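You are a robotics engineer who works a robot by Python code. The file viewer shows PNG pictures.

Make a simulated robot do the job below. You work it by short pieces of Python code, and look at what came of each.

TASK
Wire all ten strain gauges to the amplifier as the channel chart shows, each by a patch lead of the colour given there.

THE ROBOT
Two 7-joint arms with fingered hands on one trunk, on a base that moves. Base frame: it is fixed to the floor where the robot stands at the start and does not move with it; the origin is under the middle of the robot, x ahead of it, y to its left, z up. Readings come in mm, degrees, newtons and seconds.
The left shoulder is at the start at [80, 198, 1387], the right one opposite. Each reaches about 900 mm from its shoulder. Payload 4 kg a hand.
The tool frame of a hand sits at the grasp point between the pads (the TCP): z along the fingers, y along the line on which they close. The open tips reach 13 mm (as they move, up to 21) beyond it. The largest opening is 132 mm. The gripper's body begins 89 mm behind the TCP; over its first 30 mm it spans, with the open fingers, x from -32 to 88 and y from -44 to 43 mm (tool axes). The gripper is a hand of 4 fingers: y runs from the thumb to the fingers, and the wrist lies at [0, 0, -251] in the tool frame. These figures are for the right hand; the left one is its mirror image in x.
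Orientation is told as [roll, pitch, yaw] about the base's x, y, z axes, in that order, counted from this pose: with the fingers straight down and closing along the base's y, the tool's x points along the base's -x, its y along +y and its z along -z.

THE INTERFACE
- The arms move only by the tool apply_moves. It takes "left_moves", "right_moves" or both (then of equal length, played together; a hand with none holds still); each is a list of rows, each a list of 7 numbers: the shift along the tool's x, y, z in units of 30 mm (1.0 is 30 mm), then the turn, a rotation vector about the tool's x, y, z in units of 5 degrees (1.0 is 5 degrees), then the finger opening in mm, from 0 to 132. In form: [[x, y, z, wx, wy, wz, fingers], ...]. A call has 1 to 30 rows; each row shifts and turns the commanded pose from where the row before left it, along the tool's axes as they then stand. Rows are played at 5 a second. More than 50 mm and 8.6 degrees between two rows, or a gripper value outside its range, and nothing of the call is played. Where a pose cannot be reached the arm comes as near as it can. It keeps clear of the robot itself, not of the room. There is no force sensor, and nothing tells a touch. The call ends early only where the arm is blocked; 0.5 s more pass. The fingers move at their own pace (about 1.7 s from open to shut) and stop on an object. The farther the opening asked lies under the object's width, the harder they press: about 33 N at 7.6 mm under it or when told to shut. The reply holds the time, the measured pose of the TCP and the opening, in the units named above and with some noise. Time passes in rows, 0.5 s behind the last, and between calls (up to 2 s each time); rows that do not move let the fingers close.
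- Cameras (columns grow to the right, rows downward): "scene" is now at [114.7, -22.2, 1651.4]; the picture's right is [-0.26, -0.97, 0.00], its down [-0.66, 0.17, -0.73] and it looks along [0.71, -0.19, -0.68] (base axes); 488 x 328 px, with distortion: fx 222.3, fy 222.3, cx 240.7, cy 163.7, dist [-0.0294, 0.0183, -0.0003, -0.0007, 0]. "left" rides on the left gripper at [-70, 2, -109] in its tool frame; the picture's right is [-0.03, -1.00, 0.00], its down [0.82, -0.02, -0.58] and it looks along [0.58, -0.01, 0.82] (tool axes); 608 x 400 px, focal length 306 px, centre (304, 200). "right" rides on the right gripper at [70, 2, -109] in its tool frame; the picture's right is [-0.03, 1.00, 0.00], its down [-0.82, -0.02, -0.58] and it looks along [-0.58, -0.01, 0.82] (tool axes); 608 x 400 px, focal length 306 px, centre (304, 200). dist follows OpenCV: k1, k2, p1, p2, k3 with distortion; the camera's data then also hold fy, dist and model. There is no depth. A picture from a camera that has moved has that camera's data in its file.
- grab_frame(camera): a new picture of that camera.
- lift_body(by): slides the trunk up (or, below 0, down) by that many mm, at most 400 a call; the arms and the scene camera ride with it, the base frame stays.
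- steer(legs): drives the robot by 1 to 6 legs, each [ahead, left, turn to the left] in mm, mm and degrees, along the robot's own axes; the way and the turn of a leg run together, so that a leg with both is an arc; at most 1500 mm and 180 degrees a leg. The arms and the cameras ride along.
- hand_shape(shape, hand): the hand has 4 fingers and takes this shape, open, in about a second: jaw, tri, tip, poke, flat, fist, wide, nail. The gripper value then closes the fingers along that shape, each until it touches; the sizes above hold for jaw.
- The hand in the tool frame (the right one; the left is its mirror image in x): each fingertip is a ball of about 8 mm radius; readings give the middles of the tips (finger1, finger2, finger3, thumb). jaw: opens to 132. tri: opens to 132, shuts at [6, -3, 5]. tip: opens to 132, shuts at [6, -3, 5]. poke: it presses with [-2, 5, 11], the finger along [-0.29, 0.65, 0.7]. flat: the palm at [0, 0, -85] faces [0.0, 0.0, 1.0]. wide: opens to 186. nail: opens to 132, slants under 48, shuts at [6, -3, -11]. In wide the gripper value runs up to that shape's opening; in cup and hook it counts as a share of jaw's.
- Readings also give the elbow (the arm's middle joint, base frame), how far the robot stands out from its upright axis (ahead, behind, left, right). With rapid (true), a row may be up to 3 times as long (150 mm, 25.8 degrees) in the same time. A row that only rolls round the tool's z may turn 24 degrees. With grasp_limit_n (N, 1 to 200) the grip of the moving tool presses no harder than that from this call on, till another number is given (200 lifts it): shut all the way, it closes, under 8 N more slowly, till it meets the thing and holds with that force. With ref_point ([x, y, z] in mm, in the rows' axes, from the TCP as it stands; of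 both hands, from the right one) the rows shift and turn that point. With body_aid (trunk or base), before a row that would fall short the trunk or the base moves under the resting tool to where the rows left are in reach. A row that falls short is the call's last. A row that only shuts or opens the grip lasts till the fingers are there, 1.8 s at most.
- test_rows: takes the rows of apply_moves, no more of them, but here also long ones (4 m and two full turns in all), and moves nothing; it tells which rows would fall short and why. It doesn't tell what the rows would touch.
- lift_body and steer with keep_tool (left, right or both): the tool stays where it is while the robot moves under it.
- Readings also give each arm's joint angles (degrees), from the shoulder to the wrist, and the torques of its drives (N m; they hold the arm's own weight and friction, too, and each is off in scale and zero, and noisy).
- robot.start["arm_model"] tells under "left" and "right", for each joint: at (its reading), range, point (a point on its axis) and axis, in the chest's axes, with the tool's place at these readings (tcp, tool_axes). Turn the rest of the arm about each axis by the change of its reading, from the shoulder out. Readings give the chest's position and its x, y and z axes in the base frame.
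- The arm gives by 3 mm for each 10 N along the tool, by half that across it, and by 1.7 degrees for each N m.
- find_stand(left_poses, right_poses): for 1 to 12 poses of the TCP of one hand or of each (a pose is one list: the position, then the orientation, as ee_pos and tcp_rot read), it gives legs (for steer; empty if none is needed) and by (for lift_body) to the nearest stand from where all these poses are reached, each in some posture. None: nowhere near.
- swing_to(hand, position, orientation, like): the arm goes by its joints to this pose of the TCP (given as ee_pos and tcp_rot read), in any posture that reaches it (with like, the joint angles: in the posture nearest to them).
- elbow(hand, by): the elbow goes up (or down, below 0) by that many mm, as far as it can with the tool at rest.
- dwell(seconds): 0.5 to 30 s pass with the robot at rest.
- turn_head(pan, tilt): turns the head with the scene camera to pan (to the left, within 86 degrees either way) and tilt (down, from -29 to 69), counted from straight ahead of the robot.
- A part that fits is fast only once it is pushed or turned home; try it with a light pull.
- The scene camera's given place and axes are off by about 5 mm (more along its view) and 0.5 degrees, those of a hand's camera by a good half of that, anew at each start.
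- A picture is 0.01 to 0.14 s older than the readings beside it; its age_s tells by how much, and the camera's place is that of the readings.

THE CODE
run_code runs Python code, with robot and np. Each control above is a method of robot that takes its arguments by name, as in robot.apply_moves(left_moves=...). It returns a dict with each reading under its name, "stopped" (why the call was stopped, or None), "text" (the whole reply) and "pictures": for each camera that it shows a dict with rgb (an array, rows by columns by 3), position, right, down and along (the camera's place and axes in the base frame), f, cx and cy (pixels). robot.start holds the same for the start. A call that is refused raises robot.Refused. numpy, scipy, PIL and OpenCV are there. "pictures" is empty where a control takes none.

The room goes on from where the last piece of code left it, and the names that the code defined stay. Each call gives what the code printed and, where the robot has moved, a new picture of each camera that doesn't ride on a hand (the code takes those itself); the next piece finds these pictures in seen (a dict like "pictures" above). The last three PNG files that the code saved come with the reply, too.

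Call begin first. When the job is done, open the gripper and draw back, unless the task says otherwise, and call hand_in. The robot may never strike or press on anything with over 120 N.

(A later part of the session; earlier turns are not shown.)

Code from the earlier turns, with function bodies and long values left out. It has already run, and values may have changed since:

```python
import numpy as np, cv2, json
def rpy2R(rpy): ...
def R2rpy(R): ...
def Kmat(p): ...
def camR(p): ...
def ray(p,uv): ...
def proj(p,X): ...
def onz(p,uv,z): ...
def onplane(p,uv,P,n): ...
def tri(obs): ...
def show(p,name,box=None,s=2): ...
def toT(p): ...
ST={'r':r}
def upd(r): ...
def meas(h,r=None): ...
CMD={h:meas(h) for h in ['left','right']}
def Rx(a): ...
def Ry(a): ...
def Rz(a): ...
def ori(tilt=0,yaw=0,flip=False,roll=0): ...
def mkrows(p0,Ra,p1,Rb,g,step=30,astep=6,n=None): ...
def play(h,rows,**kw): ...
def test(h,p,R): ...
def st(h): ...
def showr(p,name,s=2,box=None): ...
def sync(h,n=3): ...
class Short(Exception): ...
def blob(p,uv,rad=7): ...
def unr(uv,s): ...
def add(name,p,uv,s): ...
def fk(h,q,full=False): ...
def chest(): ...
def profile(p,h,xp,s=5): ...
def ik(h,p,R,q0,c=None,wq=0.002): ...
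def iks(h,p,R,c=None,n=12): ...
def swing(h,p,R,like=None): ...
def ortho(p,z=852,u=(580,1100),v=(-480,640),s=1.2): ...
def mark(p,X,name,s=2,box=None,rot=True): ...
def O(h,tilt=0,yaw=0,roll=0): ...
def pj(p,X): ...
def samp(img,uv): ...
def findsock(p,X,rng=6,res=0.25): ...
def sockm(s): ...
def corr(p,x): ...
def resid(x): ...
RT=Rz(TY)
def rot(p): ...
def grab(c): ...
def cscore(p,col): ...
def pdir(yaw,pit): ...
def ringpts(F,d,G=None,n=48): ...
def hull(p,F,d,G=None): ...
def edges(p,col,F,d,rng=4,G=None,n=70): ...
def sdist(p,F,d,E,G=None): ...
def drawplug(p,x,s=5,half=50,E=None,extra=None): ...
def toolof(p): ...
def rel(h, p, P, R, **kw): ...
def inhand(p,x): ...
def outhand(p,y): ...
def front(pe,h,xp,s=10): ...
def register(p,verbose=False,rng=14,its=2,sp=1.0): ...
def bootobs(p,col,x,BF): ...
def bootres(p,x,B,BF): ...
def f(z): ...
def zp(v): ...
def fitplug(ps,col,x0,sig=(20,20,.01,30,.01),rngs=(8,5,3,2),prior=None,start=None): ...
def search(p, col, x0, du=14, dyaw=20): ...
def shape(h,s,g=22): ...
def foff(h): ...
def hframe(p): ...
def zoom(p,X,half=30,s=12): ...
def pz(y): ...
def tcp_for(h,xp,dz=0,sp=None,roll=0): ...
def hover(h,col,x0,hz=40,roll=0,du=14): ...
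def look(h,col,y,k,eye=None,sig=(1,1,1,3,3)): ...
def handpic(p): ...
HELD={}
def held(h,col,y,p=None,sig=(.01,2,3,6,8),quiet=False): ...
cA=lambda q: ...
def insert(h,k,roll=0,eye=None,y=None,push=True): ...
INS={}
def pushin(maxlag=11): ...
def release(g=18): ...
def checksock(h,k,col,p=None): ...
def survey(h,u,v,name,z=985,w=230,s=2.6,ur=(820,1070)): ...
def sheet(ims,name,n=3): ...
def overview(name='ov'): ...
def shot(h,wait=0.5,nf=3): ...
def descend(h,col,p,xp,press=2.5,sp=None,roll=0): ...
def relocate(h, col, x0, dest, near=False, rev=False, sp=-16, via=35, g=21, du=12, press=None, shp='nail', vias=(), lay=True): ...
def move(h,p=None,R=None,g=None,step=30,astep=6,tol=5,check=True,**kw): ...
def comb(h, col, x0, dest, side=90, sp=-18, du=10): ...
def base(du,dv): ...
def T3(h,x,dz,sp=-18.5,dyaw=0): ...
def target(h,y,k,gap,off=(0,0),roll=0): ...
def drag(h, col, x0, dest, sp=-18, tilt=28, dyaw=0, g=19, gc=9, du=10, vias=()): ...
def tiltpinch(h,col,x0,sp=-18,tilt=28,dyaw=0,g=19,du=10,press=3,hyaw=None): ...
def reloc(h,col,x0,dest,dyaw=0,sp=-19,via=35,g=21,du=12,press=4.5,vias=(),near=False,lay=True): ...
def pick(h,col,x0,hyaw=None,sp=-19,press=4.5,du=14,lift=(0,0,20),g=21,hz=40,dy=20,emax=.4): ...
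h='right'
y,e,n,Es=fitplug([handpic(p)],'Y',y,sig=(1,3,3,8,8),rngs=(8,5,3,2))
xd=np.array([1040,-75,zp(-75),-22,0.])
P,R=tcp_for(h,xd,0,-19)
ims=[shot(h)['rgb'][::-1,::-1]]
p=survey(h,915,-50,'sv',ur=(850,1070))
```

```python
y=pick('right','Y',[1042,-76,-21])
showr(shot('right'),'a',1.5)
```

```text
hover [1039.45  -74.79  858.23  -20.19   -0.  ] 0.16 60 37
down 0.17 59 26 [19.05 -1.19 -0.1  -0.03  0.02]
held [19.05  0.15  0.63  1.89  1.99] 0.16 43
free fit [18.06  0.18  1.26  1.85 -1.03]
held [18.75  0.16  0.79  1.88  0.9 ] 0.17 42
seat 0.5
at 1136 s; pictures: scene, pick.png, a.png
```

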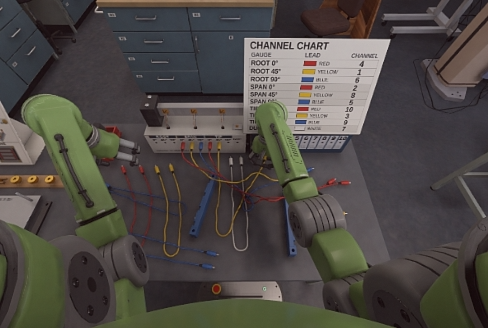

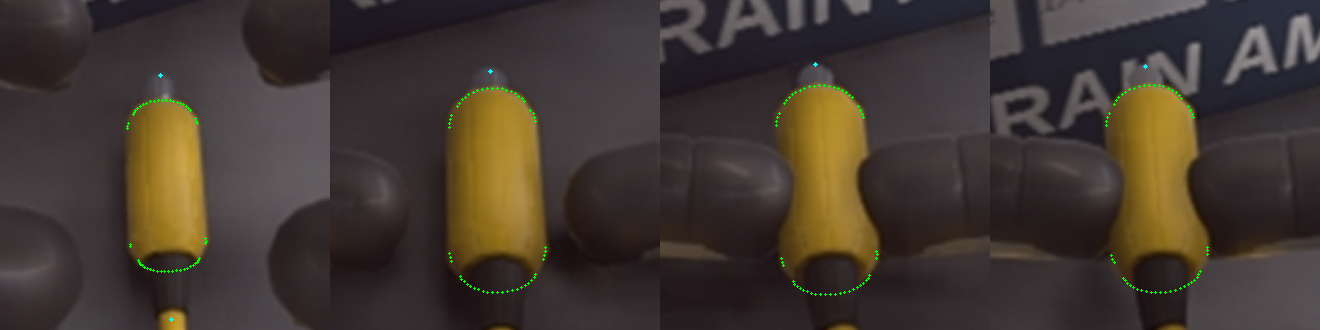

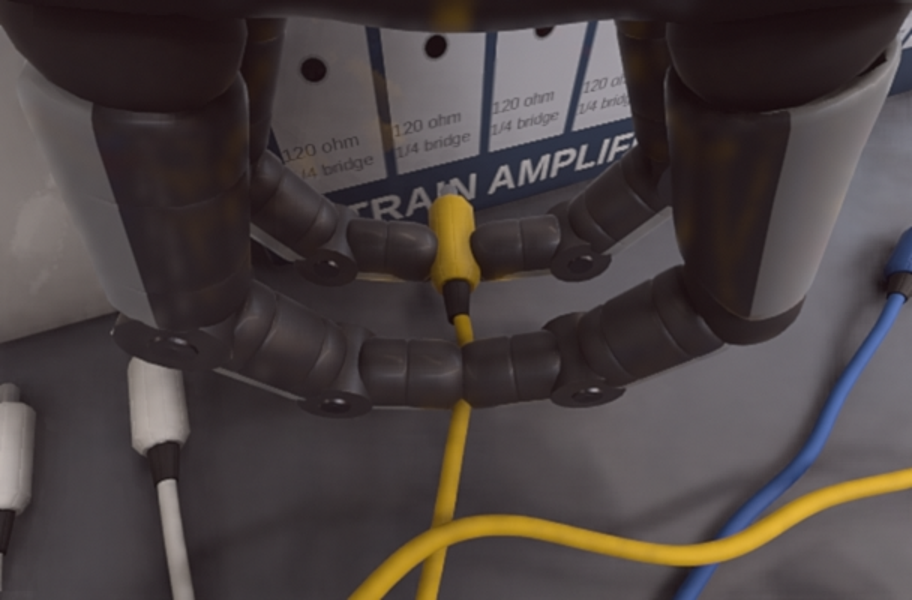

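```python
P,R=target(h,y,'c3',20)
move(h,P,R,step=10,astep=4)
insert(h,'c3',push=False)
showr(INS['p'],'a',1.8)
```

```text
held [18.75  0.26  0.58  1.97 -0.41] 0.22 44
 tip [-6.52 -0.19  0.05] [0.3 2.7] 24
 tip [-3.41  0.28  0.06] [0.3 1.7] 30
 tip [-1.35 -0.18  0.05] [0.4 0.2] 31
at 1142 s; pictures: scene, a.png
```

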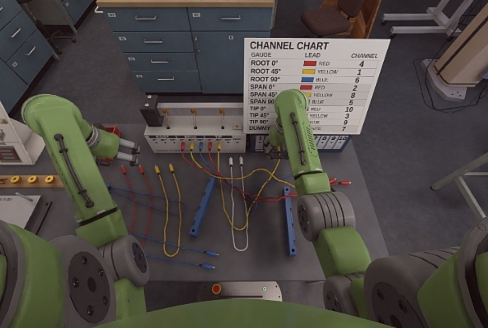

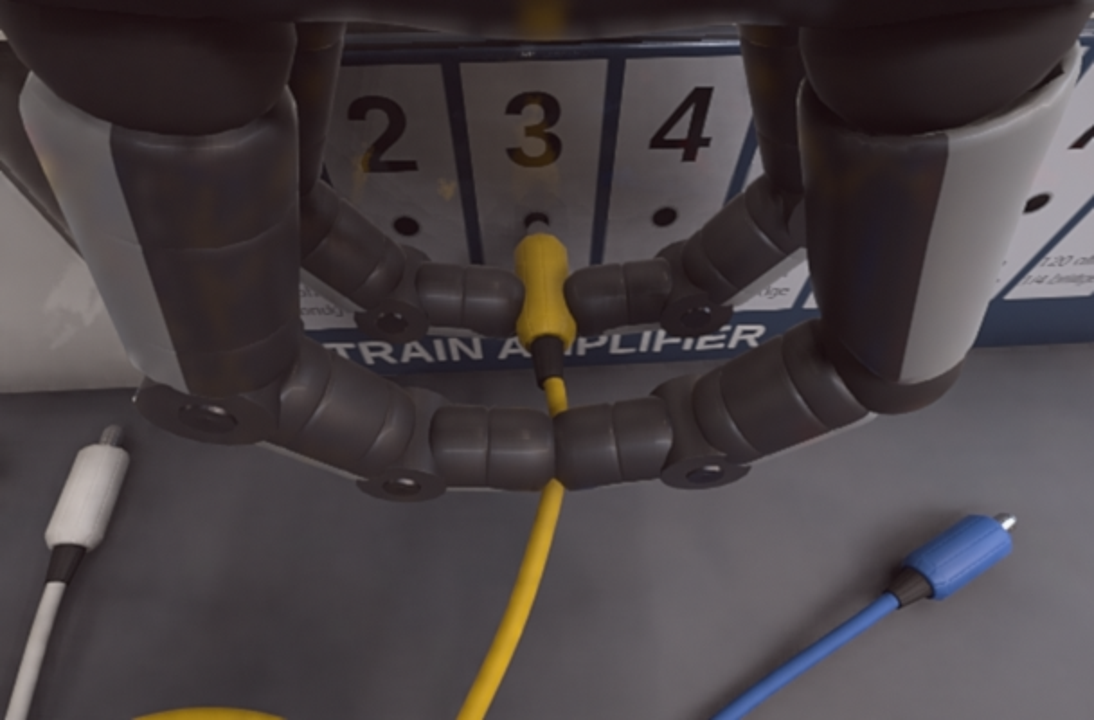

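```python
ok=pushin();print(ok)
if ok:
    p,xp=release();showr(p,'a',1.5)
```

```text
dep 0.7 lag -0.1 tip [ 0.7  0.  -0.1] ang [0.5 0.9] inh [18.8  0.4  0.6  2.3  0.1] 0.19 41 34
  dep 2.2 lag 0.5 tip [ 2.2  0.1 -0.1] ang [0.1 0.8] inh [18.8  0.2  0.4  1.9  0. ] 0.19 42 33
  dep 3.1 lag 1.5 tip [ 3.1 -0.  -0.1] ang [0.2 0.9] inh [18.8  0.3  0.4  1.9  0.1] 0.19 41 31
  dep 4.3 lag 2.2 tip [ 4.5 -0.  -0.2] ang [0.2 1.5] inh [18.8  0.2  0.4  1.9  0.6] 0.29 43 32
  dep 5.6 lag 2.8 tip [ 5.8 -0.1 -0.2] ang [0.3 1.9] inh [18.8  0.3  0.4  2.   1.1] 0.24 43 29
  dep 8.8 lag 1.6 tip [ 9.   0.1 -0.2] ang [0.6 1.6] inh [18.8  0.3  0.3  2.3  0.8] 0.16 41 27
  dep 9.3 lag 2.5 tip [ 9.7  0.  -0.4] ang [0.5 1.5] inh [18.8  0.3  0.2  2.3  0.7] 0.2 43 24
  dep 10.2 lag 3.2 tip [10.5  0.  -0.3] ang [0.4 1.8] inh [18.8  0.2  0.2  2.1  1. ] 0.2 42 27
  dep 10.2 lag 4.3 tip [10.8 -0.1 -0.6] ang [0.3 1.7] inh [18.8  0.2 -0.1  2.   0.9] 0.19 43 30
True
  after pull dep 9.9
c3 Y face-socket [-0.47 -0.1  -0.  ] [ 0.4 -0.1] 0.26 60 41
at 1159 s; pictures: scene, ins.png, a.png
```

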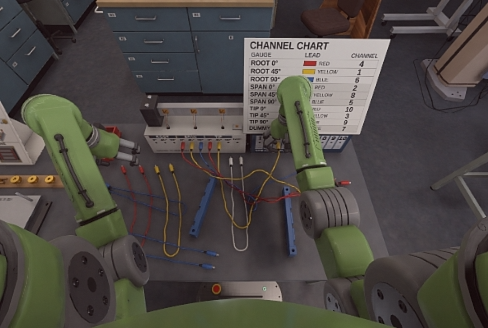

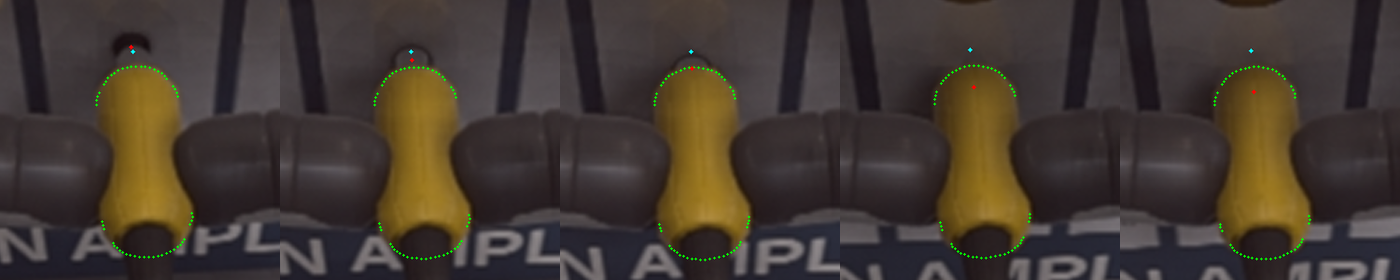

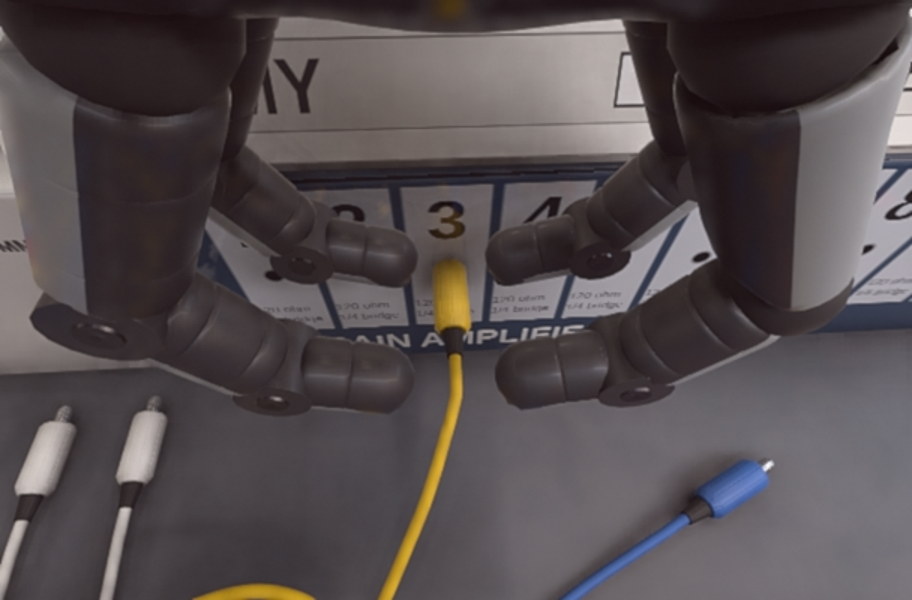

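```python
move(h,[960,-200,975],O(h,0),step=20)
move(h,[880,-250,975],O(h,8),g=132);p=register(shot(h));print(p['nreg'])
show(ortho(p,858,(800,1070),(-440,-20),2.8),'sv',s=1)
overview()
```

```text
STOPPED: stopped in row 4 (right hand): the arm was blocked (arm near the robot's body); the commanded pose is now the measured one
t: 1162.1
left_ee_pos: [989.0, 110.6, 1039.3]
left_tcp_rot: [-0.1, 14.9, 163.9]
left_gripper_width: 59.2
left_shape: nail
left_fingertips: [[-18.1, 38.3, -3.8], [17.6, 37.9, -3.2], [18.3, -37.4, -3.8], [-18.0, -37.8, -3.0]]
left_joint angles: [27.0, -35.3, 96.2, 60.6, 59.6, -138.2, -61.4]
left_joint torques: [-0.75, 7.84, 13.85, 4.78, 0.25, 0.28, -0.1]
left_elbow: [651.0, 77.5, 1153.1]
right_ee_pos: [797.0, -479.2, 974.1]
right_tcp_rot: [0.0, -6.5, -15.8]
right_gripper_width: 124.8
right_shape: nail
right_fingertips: [[18.2, 73.3, 5.4], [-18.4, 74.2, 5.0], [-18.0, -74.0, 4.8], [17.6, -71.0, 5.
Traceback (most recent call last):
  File "code113", line 3, in <module>
    move(h,[880,-250,975],O(h,8),g=132);p=register(shot(h));print(p['nreg'])
    ~~~~^^^^^^^^^^^^^^^^^^^^^^^^^^^^^^^
  File "code84", line 11, in move
    if not play(h,rows,**kw): raise Short('stopped')
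                              ^^^^^^^^^^^^^^^^^^^^^^
Short: stopped
at 1162 s; pictures: scene
```

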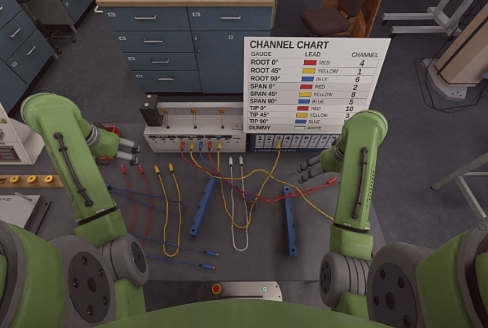

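```python
sync(h,1)
upd(robot.steer(legs=[[-40,0,0]],keep_tool='right'));sync('left',1);sync('right',1);print(chest()[0]);st('right');st('left')
print(RT.T@np.array(ST['r']['right_elbow']))
try:
    upd(robot.elbow(hand='right',by=30));print(ST['r']['text'][-300:])
except Exception as e: print(e)
sync(h,1);st(h);print(RT.T@np.array(ST['r']['right_elbow']))
move(h,[880,-250,975],O(h,8),g=132);p=register(shot(h));print(p['nreg'])
show(ortho(p,858,(800,1070),(-440,-20),2.8),'sv',s=1)
overview()
```

```text
[ 428.55   24.98 1341.3 ]
right p [ 896.83 -239.88  975.3 ] err [0. 0. 0.] aerr [-0. -0.  0.] w 132.0 q [10.6, -27.8, 81.4, 62.9, 56.9, -142.1, -44.7]
left p [ 880.36  380.11 1038.8 ] err [-0.19 -0.06  0.2 ] aerr [ 0. -0. -0.] w 59.2 q [27.1, -35.4, 96.3, 60.7, 59.7, -138.3, -61.4]
[ 582.09 -188.86 1120.3 ]
338.9, 1147.3]
trunk travel left (down, up): [-750.0, 90.0]
robot x, y, heading: [412.9, -92.1, -15.9]
stands out: [501.0, 275.0, 432.0, 348.0]
chest position: [418.2, -94.4, 1361.3]
chest axes: [[0.961, -0.2764, -0.0016], [0.2764, 0.961, -0.0002], [0.0016, -0.0003, 1.0]]
head pan, tilt: [0.0, 58.0]
right p [ 896.93 -239.85  975.2 ] err [0. 0. 0.] aerr [-0. -0.  0.] w 132.0 q [10.6, -31.6, 86.2, 56.3, 49.4, -131.7, -52.2]
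[ 574.5  -187.09 1147.3 ]
92
at 1168 s; pictures: scene, sv.png, ov.png
```

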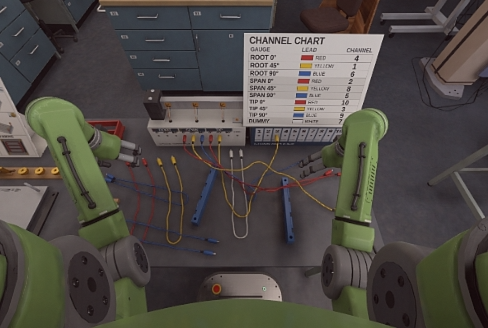

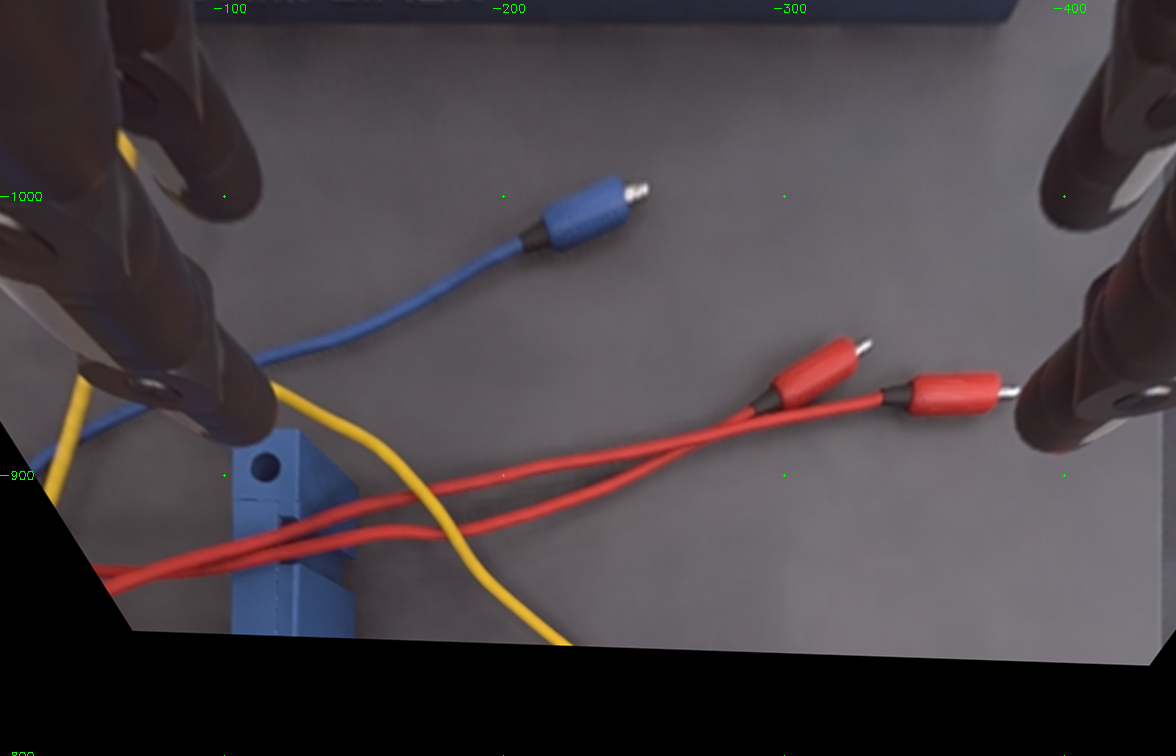

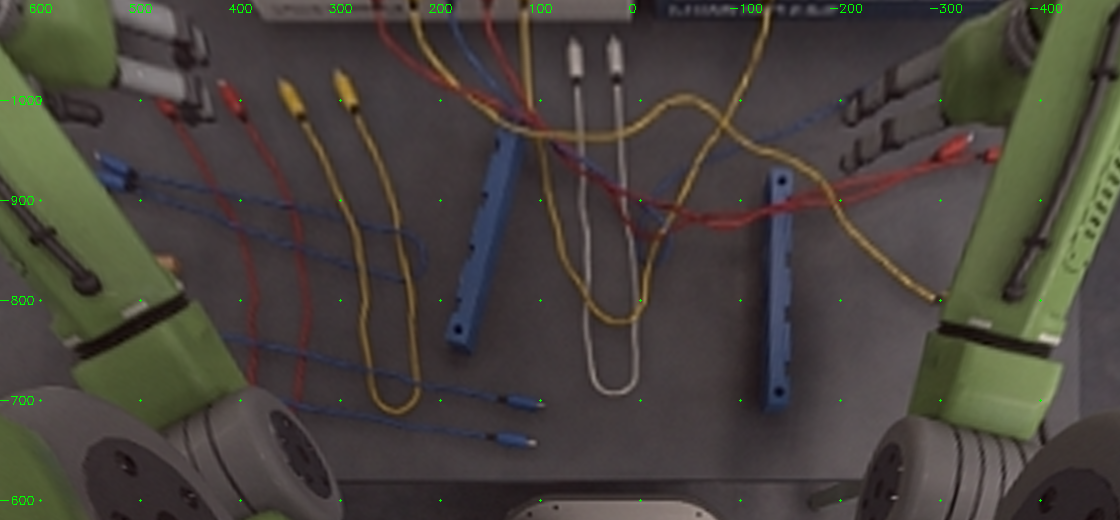

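```python
xR2=reloc('right','R',[929,-377,-89],[868,-378,-100],sp=-15,near=True,via=26)
```

```text
hover [ 930.37 -375.75  857.75  -88.37    0.  ] 0.15 61 0
down [-21.75  -0.72  -0.05  -0.17  -0.15]
held [-22.08   0.47   0.53  -0.42  -0.88] 0.21 41
held [-21.52   0.42  -0.14  -0.48   1.68] 0.17 40
laid [ 871.24 -380.13  857.75 -102.24   -0.  ] 0.17 61
at 1192 s; pictures: scene, reloc.png
```

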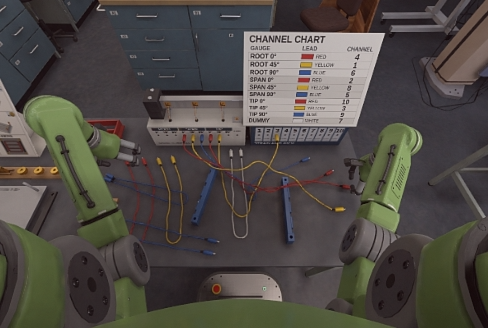

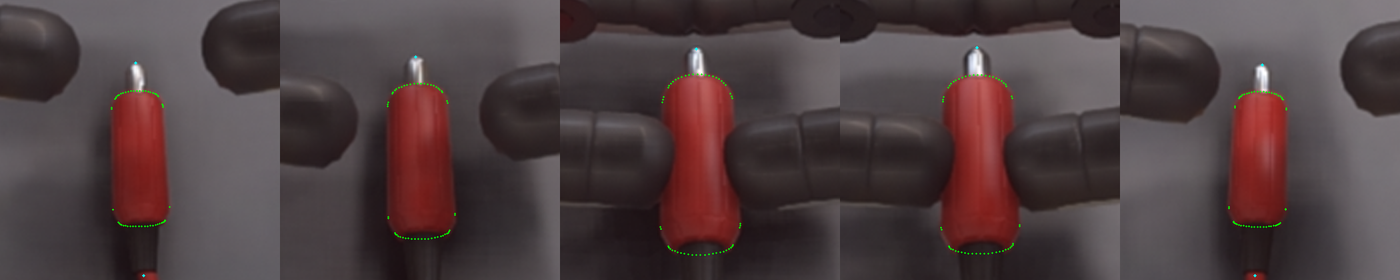

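```python
move(h,[910,-330,940],O(h,0,-70),step=15)
move(h,[880,-250,975],O(h,8),g=132);p=register(shot(h));print(p['nreg'])
show(ortho(p,858,(800,1070),(-440,-20),2.8),'sv',s=1)
```

```text
93
at 1197 s; pictures: scene, sv.png
```

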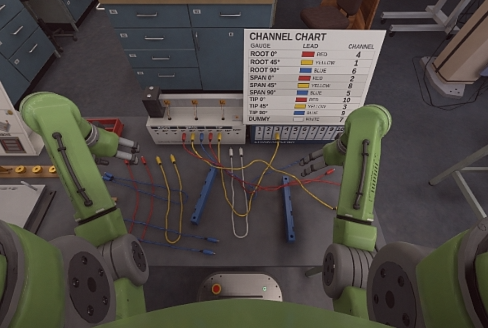

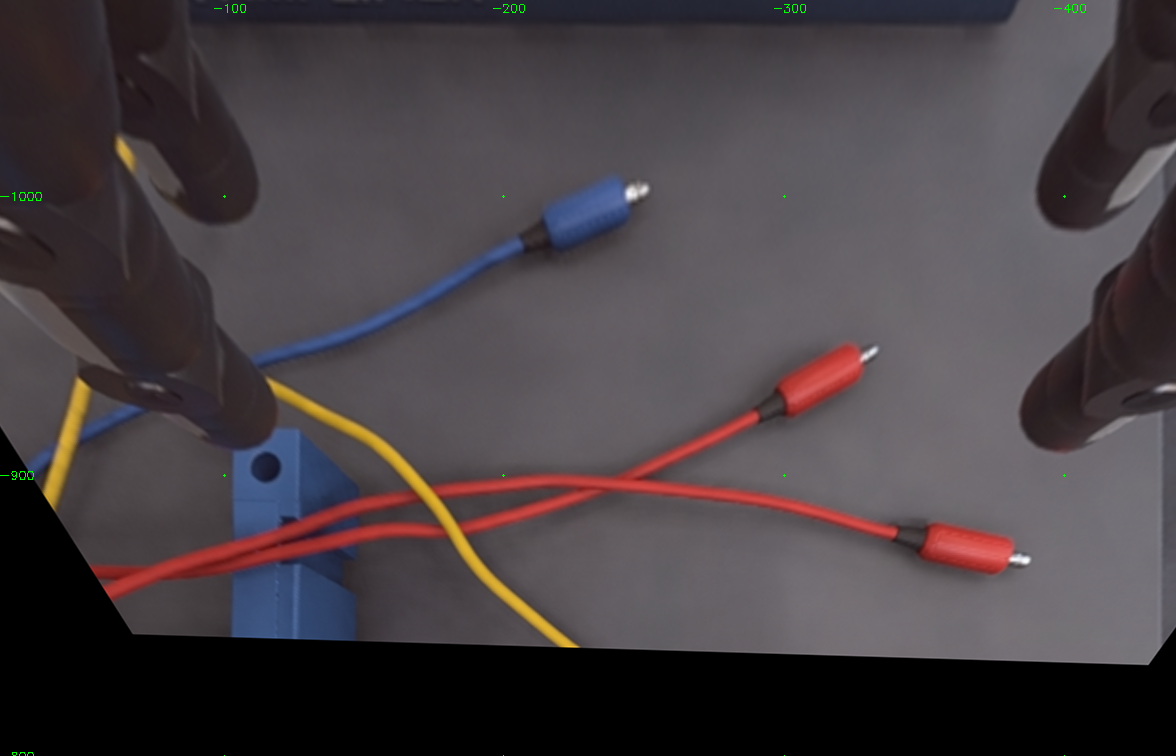

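```python
xR1=reloc('right','R',[942,-326,-60],[988,-335,-54],sp=-14,near=True,via=24)
move(h,[880,-250,975],O(h,8),g=132);p=register(shot(h));print(p['nreg'])
show(ortho(p,858,(800,1070),(-440,-20),2.8),'sv',s=1)
```

```text
hover [ 940.41 -326.71  857.83  -61.12   -0.  ] 0.36 61 0
down [-21.96   0.34  -1.17   0.25  -0.07]
held [-24.02  -0.22   0.86  -2.19  -3.58] 0.18 41
held [-23.12   0.69   0.82   2.21   0.3 ] 0.13 40
laid [ 982.67 -335.55  857.81  -58.42   -0.  ] 0.18 61
92
at 1223 s; pictures: scene, reloc.png, sv.png
```

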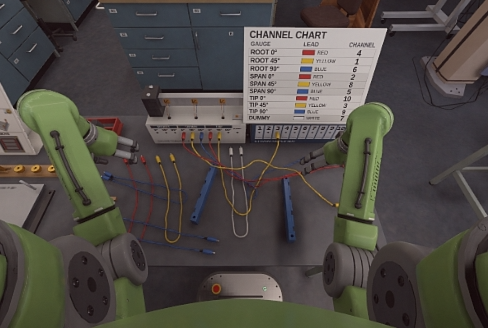

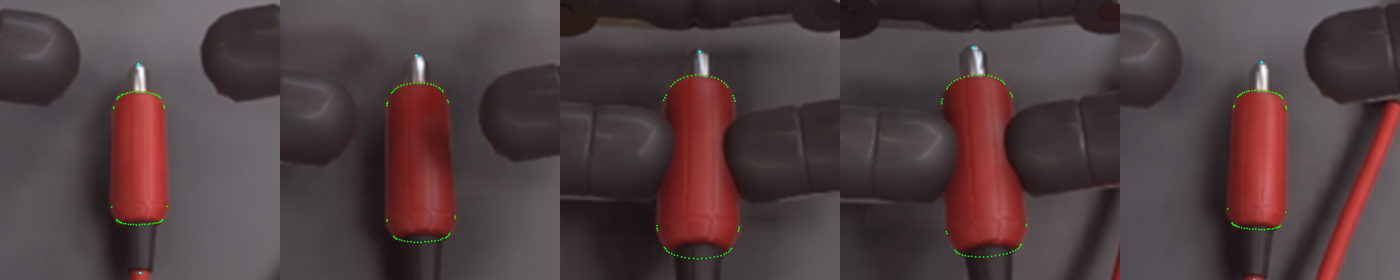

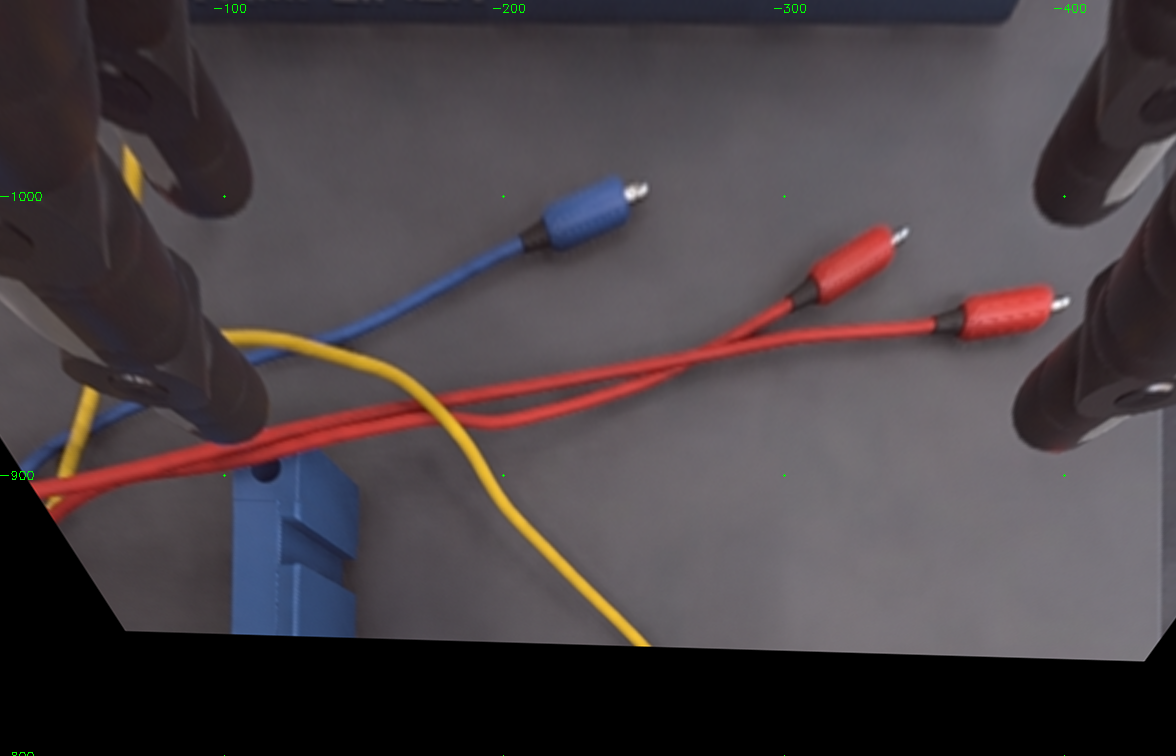

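```python
xR2=reloc('right','R',[962,-395,-83],[858,-388,-103],sp=-15,near=True,via=60)
move(h,[900,-330,940],O(h,0,-70),step=15)
move(h,[880,-250,975],O(h,8),g=132);p=register(shot(h));print(p['nreg'])
show(ortho(p,858,(800,1070),(-440,-20),2.8),'sv',s=1)
```

```text
hover [ 960.81 -391.96  857.72  -81.17   -0.  ] 0.15 61 2
down [-20.36   0.06  -0.09  -0.2   -0.15]
held [-21.06   0.54  -0.03  -0.66  -0.35] 0.12 41
held [-20.53  -0.03  -2.07  -2.88  -0.58] 0.18 41
laid [ 854.93 -389.1   857.73 -107.55   -0.  ] 0.08 61
92
at 1255 s; pictures: scene, reloc.png, sv.png
```

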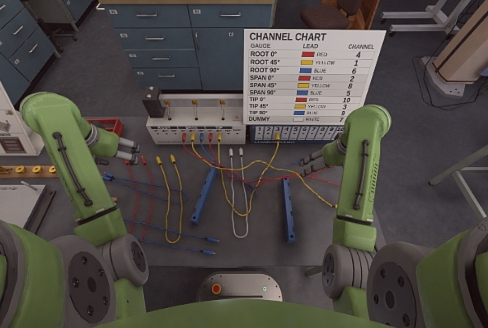

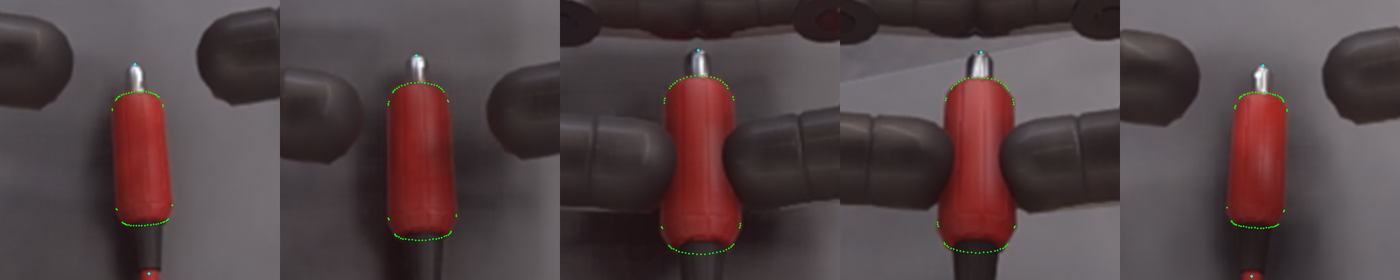

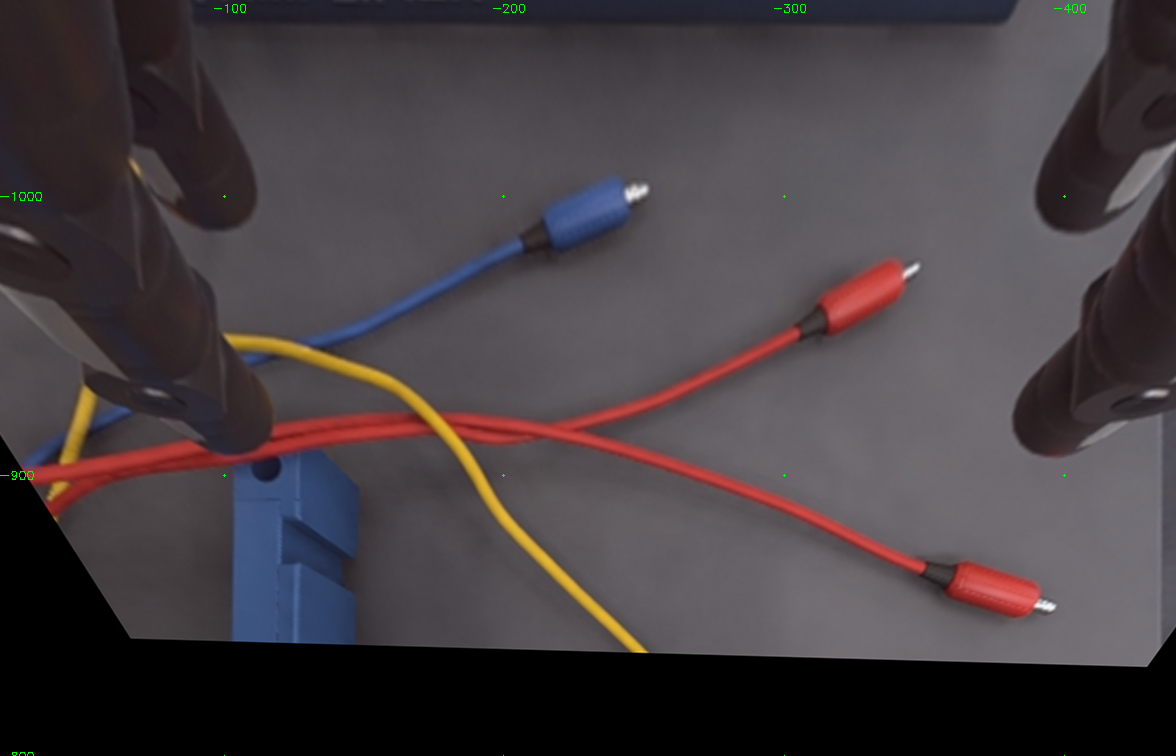

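```python
y=pick('right','R',[971,-340,-64])
move(h,[970,-290,930],O(h,0,-40),step=10,astep=4)
p,xp,y,e,n=held(h,'R',y);HELD[h]=('R',y)
showr(p,'a',1.5);overview()
```

```text
hover [ 971.08 -339.18  857.81  -61.54    0.  ] 0.15 60 0
down 0.15 59 0 [18.96 -0.19 -0.17  0.07 -0.08]
held [18.96  0.02  0.34  0.26 -0.32] 0.2 42
free fit [18.59  0.03  0.64  0.23 -0.68]
held [18.73  0.03  0.51  0.23 -0.55] 0.19 43
seat 0.7
held [18.73  0.14  0.68  0.62 -0.3 ] 0.15 39
at 1275 s; pictures: scene, pick.png, a.png, ov.png
```

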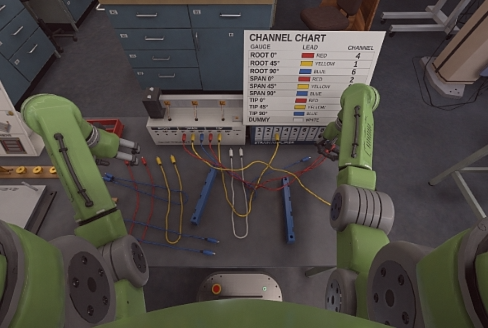

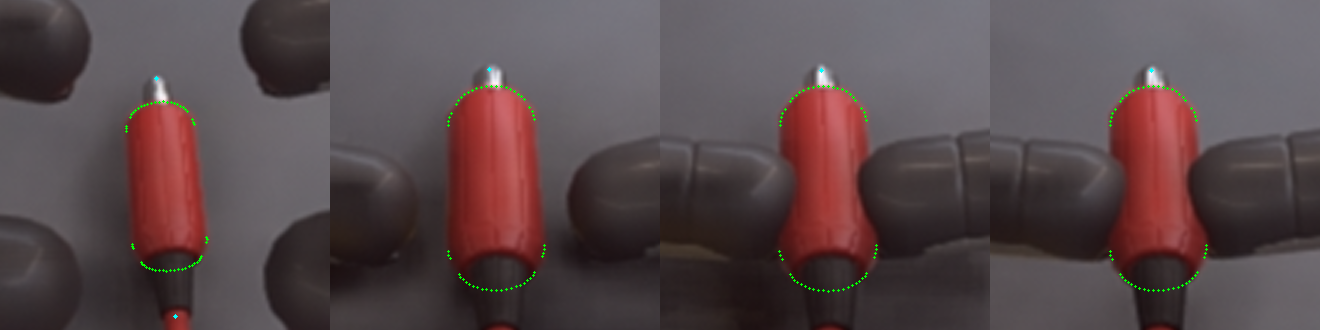

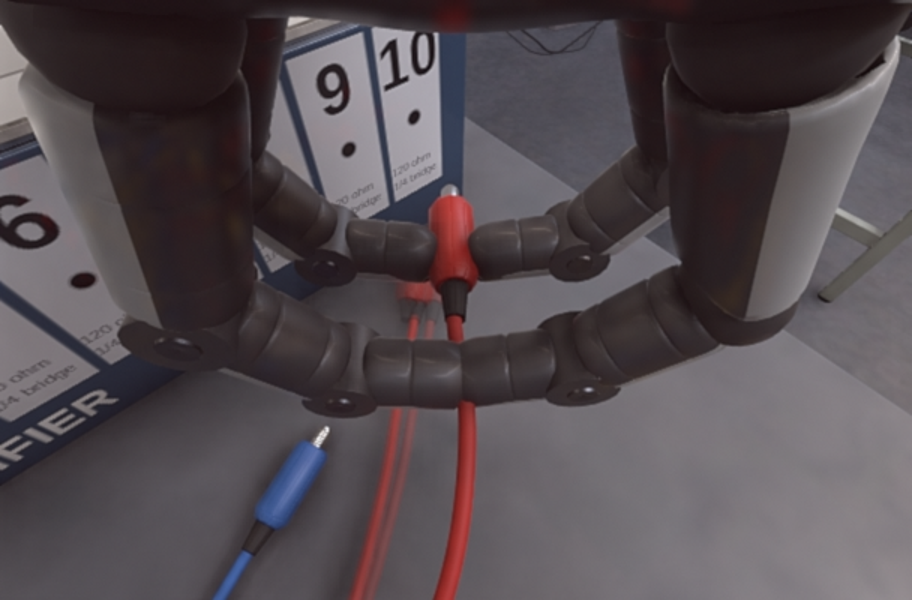

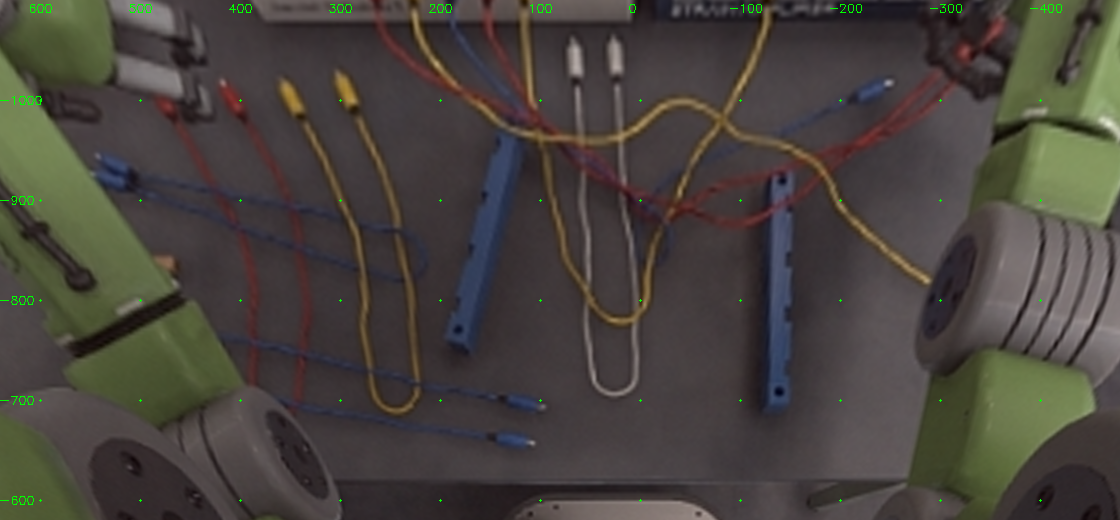

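```python
upd(robot.dwell(seconds=1.5))
ims=[shot(h)['rgb'][::-1,::-1]]
move(h,[960,-240,975],O(h,0,-30),step=8,astep=4)
upd(robot.dwell(seconds=1))
p,xp,y,e,n=held(h,'R',y);HELD[h]=('R',y)
ims.append(p['rgb'][::-1,::-1]);sheet(ims,'a',2);overview()
```

```text
held [18.73  0.01  0.39  0.32 -0.59] 0.19 42
at 1281 s; pictures: scene, a.png, ov.png
```

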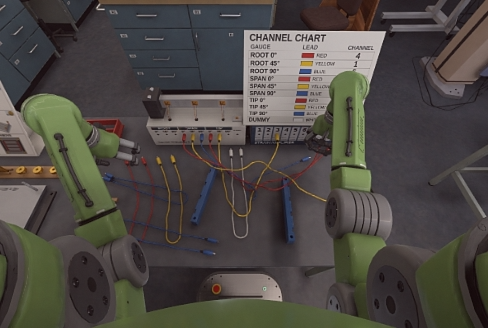

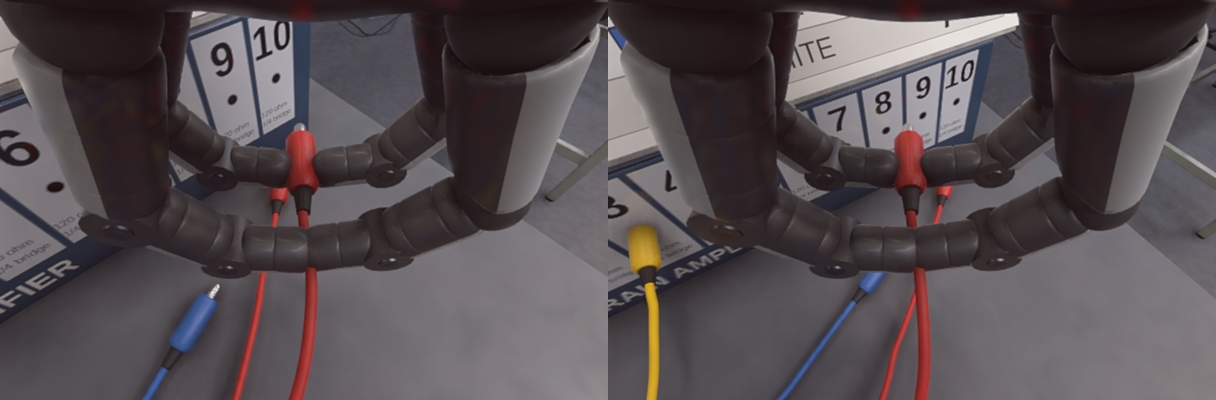

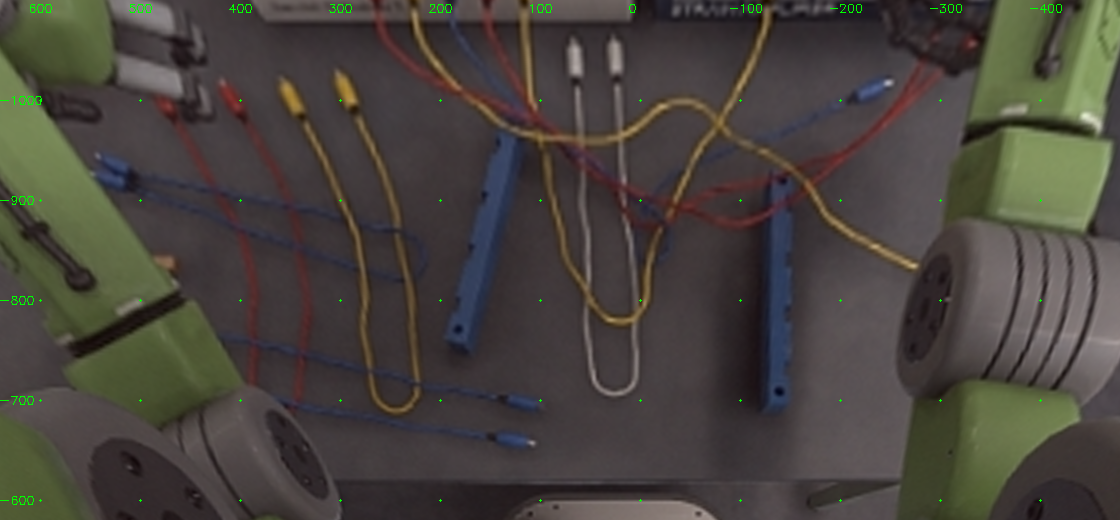

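```python
move(h,[975,-150,980],O(h,0,-20),step=8,astep=4)
ims=[shot(h)['rgb'][::-1,::-1]]
move(h,[990,-60,975],O(h,0,-5),step=8,astep=4)
upd(robot.dwell(seconds=1))
p,xp,y,e,n=held(h,'R',y);HELD[h]=('R',y)
ims.append(p['rgb'][::-1,::-1]);sheet(ims,'a',2);overview()
```

```text
held [18.73 -0.04  0.52  0.1  -0.61] 0.15 43
at 1289 s; pictures: scene, a.png, ov.png
```

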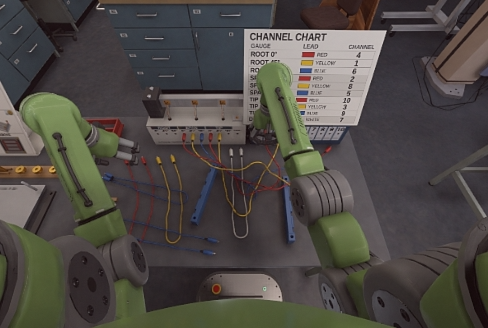

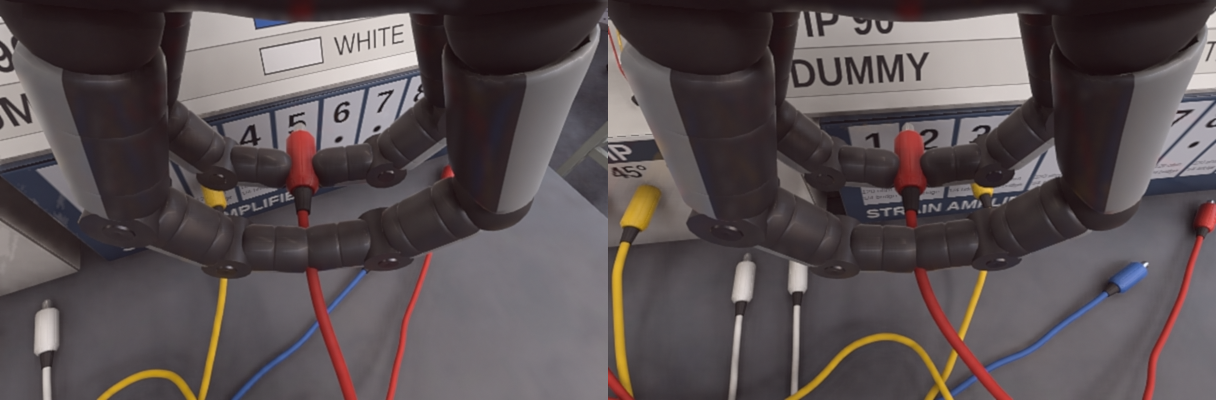

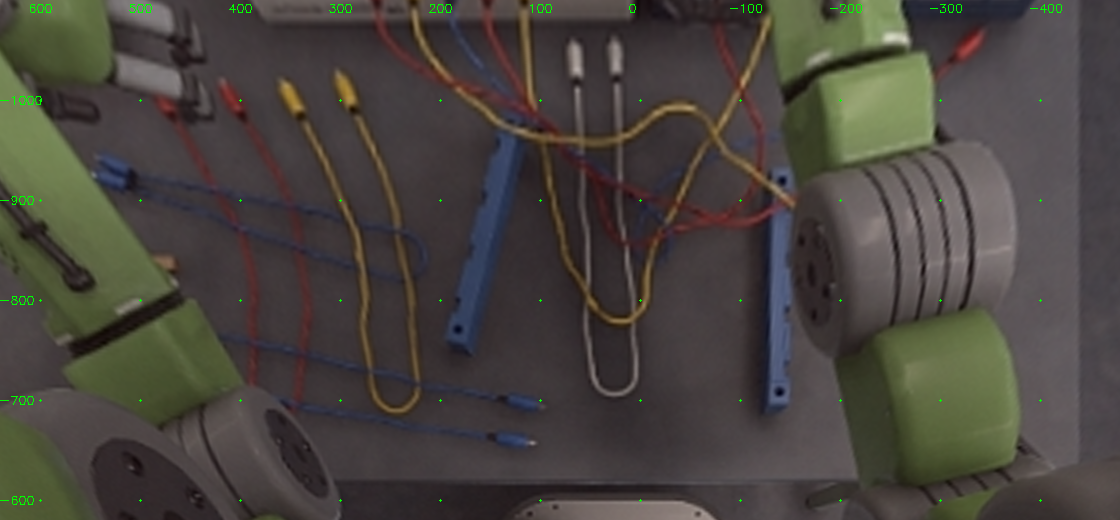

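```python
insert(h,'c2',roll=-18,push=False)
showr(INS['p'],'a',1.8)
```

```text
held [18.73 -0.01  0.29  0.25 -0.34] 0.21 40
 tip [-7.25 -0.43  0.2 ] [-0.3 -0. ] 32
 tip [-3.07  0.3   0.45] [-0.1  0. ] 33
 tip [-1.8   0.01 -0.4 ] [-0.  -0.1] 34
at 1295 s; pictures: scene, a.png
```

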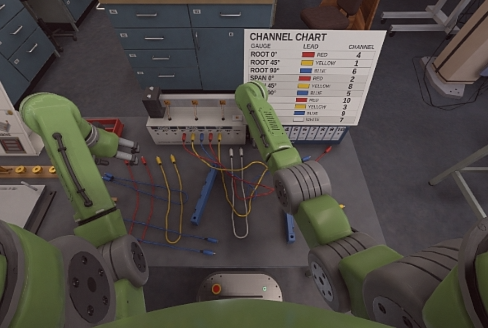

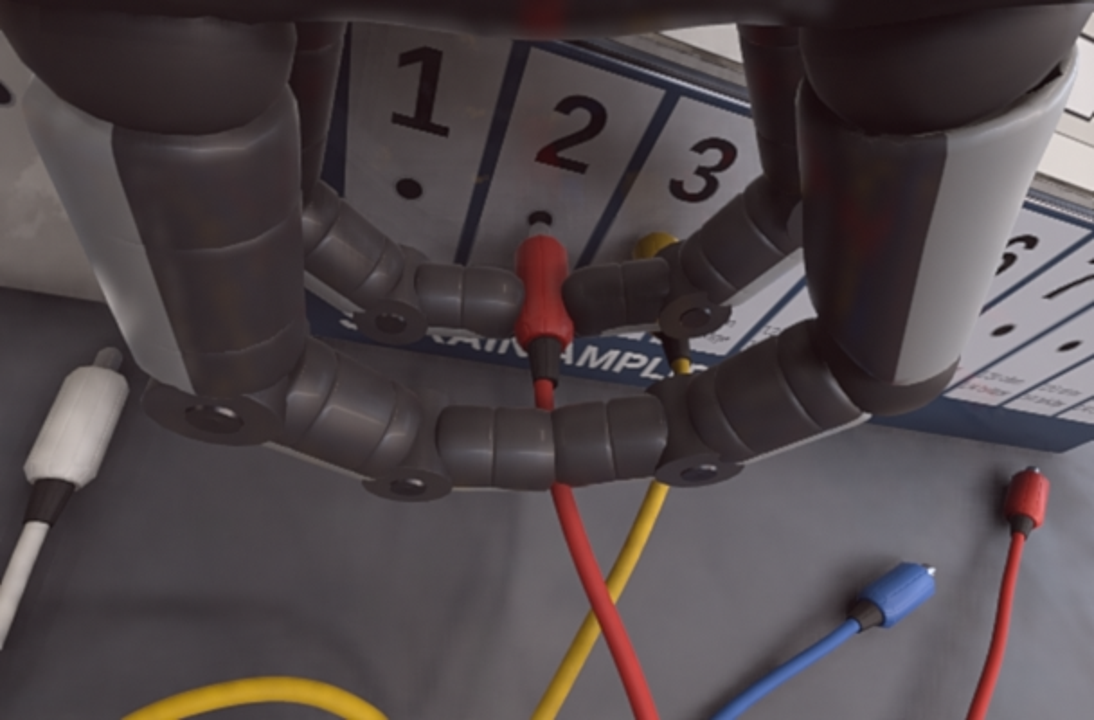

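```python
ok=pushin();print(ok)
if ok:
    p,xp=release();checksock(h,'c3','Y',p)
    move(h,[960,-40,975],O(h,0),step=15)
    p=survey(h,900,-20,'sv',ur=(830,1070))
```

```text
dep 0.4 lag -0.2 tip [ 0.4 -0.5 -0.1] ang [-0.1  0.3] inh [18.7  0.   0.2  0.3 -0.2] 0.21 41 34
  dep 2.1 lag 0.1 tip [ 2.1 -0.1 -0. ] ang [-0.5  0.9] inh [18.7 -0.2  0.4 -0.2  0.2] 0.23 39 33
  dep 3.0 lag 1.1 tip [ 3.1 -0.1 -0.1] ang [-0.2  0.9] inh [18.7 -0.1  0.4  0.   0.4] 0.26 40 33
  dep 4.2 lag 1.8 tip [ 4.4 -0.2 -0.2] ang [-0.4  1.1] inh [18.7 -0.1  0.4 -0.2  0.5] 0.25 39 32
  dep 5.5 lag 2.5 tip [ 5.7 -0.2 -0.3] ang [-0.1  0.8] inh [18.7 -0.1  0.1  0.1  0.4] 0.27 41 35
  dep 6.4 lag 3.6 tip [ 6.6 -0.3 -0.2] ang [-0.2  1.3] inh [18.7 -0.1 -0.  -0.2  0.8] 0.31 42 37
  dep 10.1 lag 1.8 tip [10.4 -0.3 -0.3] ang [-0.2  0.4] inh [18.7  0.  -0.3  0.1  0. ] 0.23 37 39
  dep 10.0 lag 3.2 tip [10.5 -0.3 -0.5] ang [-0.   0.1] inh [18.7  0.  -0.4  0.2 -0.1] 0.15 37 41
True
  after pull dep 10.0
c2 R face-socket [-0.3  -0.33 -0.  ] [0.  0.4] 0.28 60 53
c3 Y face-socket [ 0.69 -0.26 -0.  ] [1.3 2.9] 0.15 46 53
at 1312 s; pictures: scene, ins.png, sv.png
```

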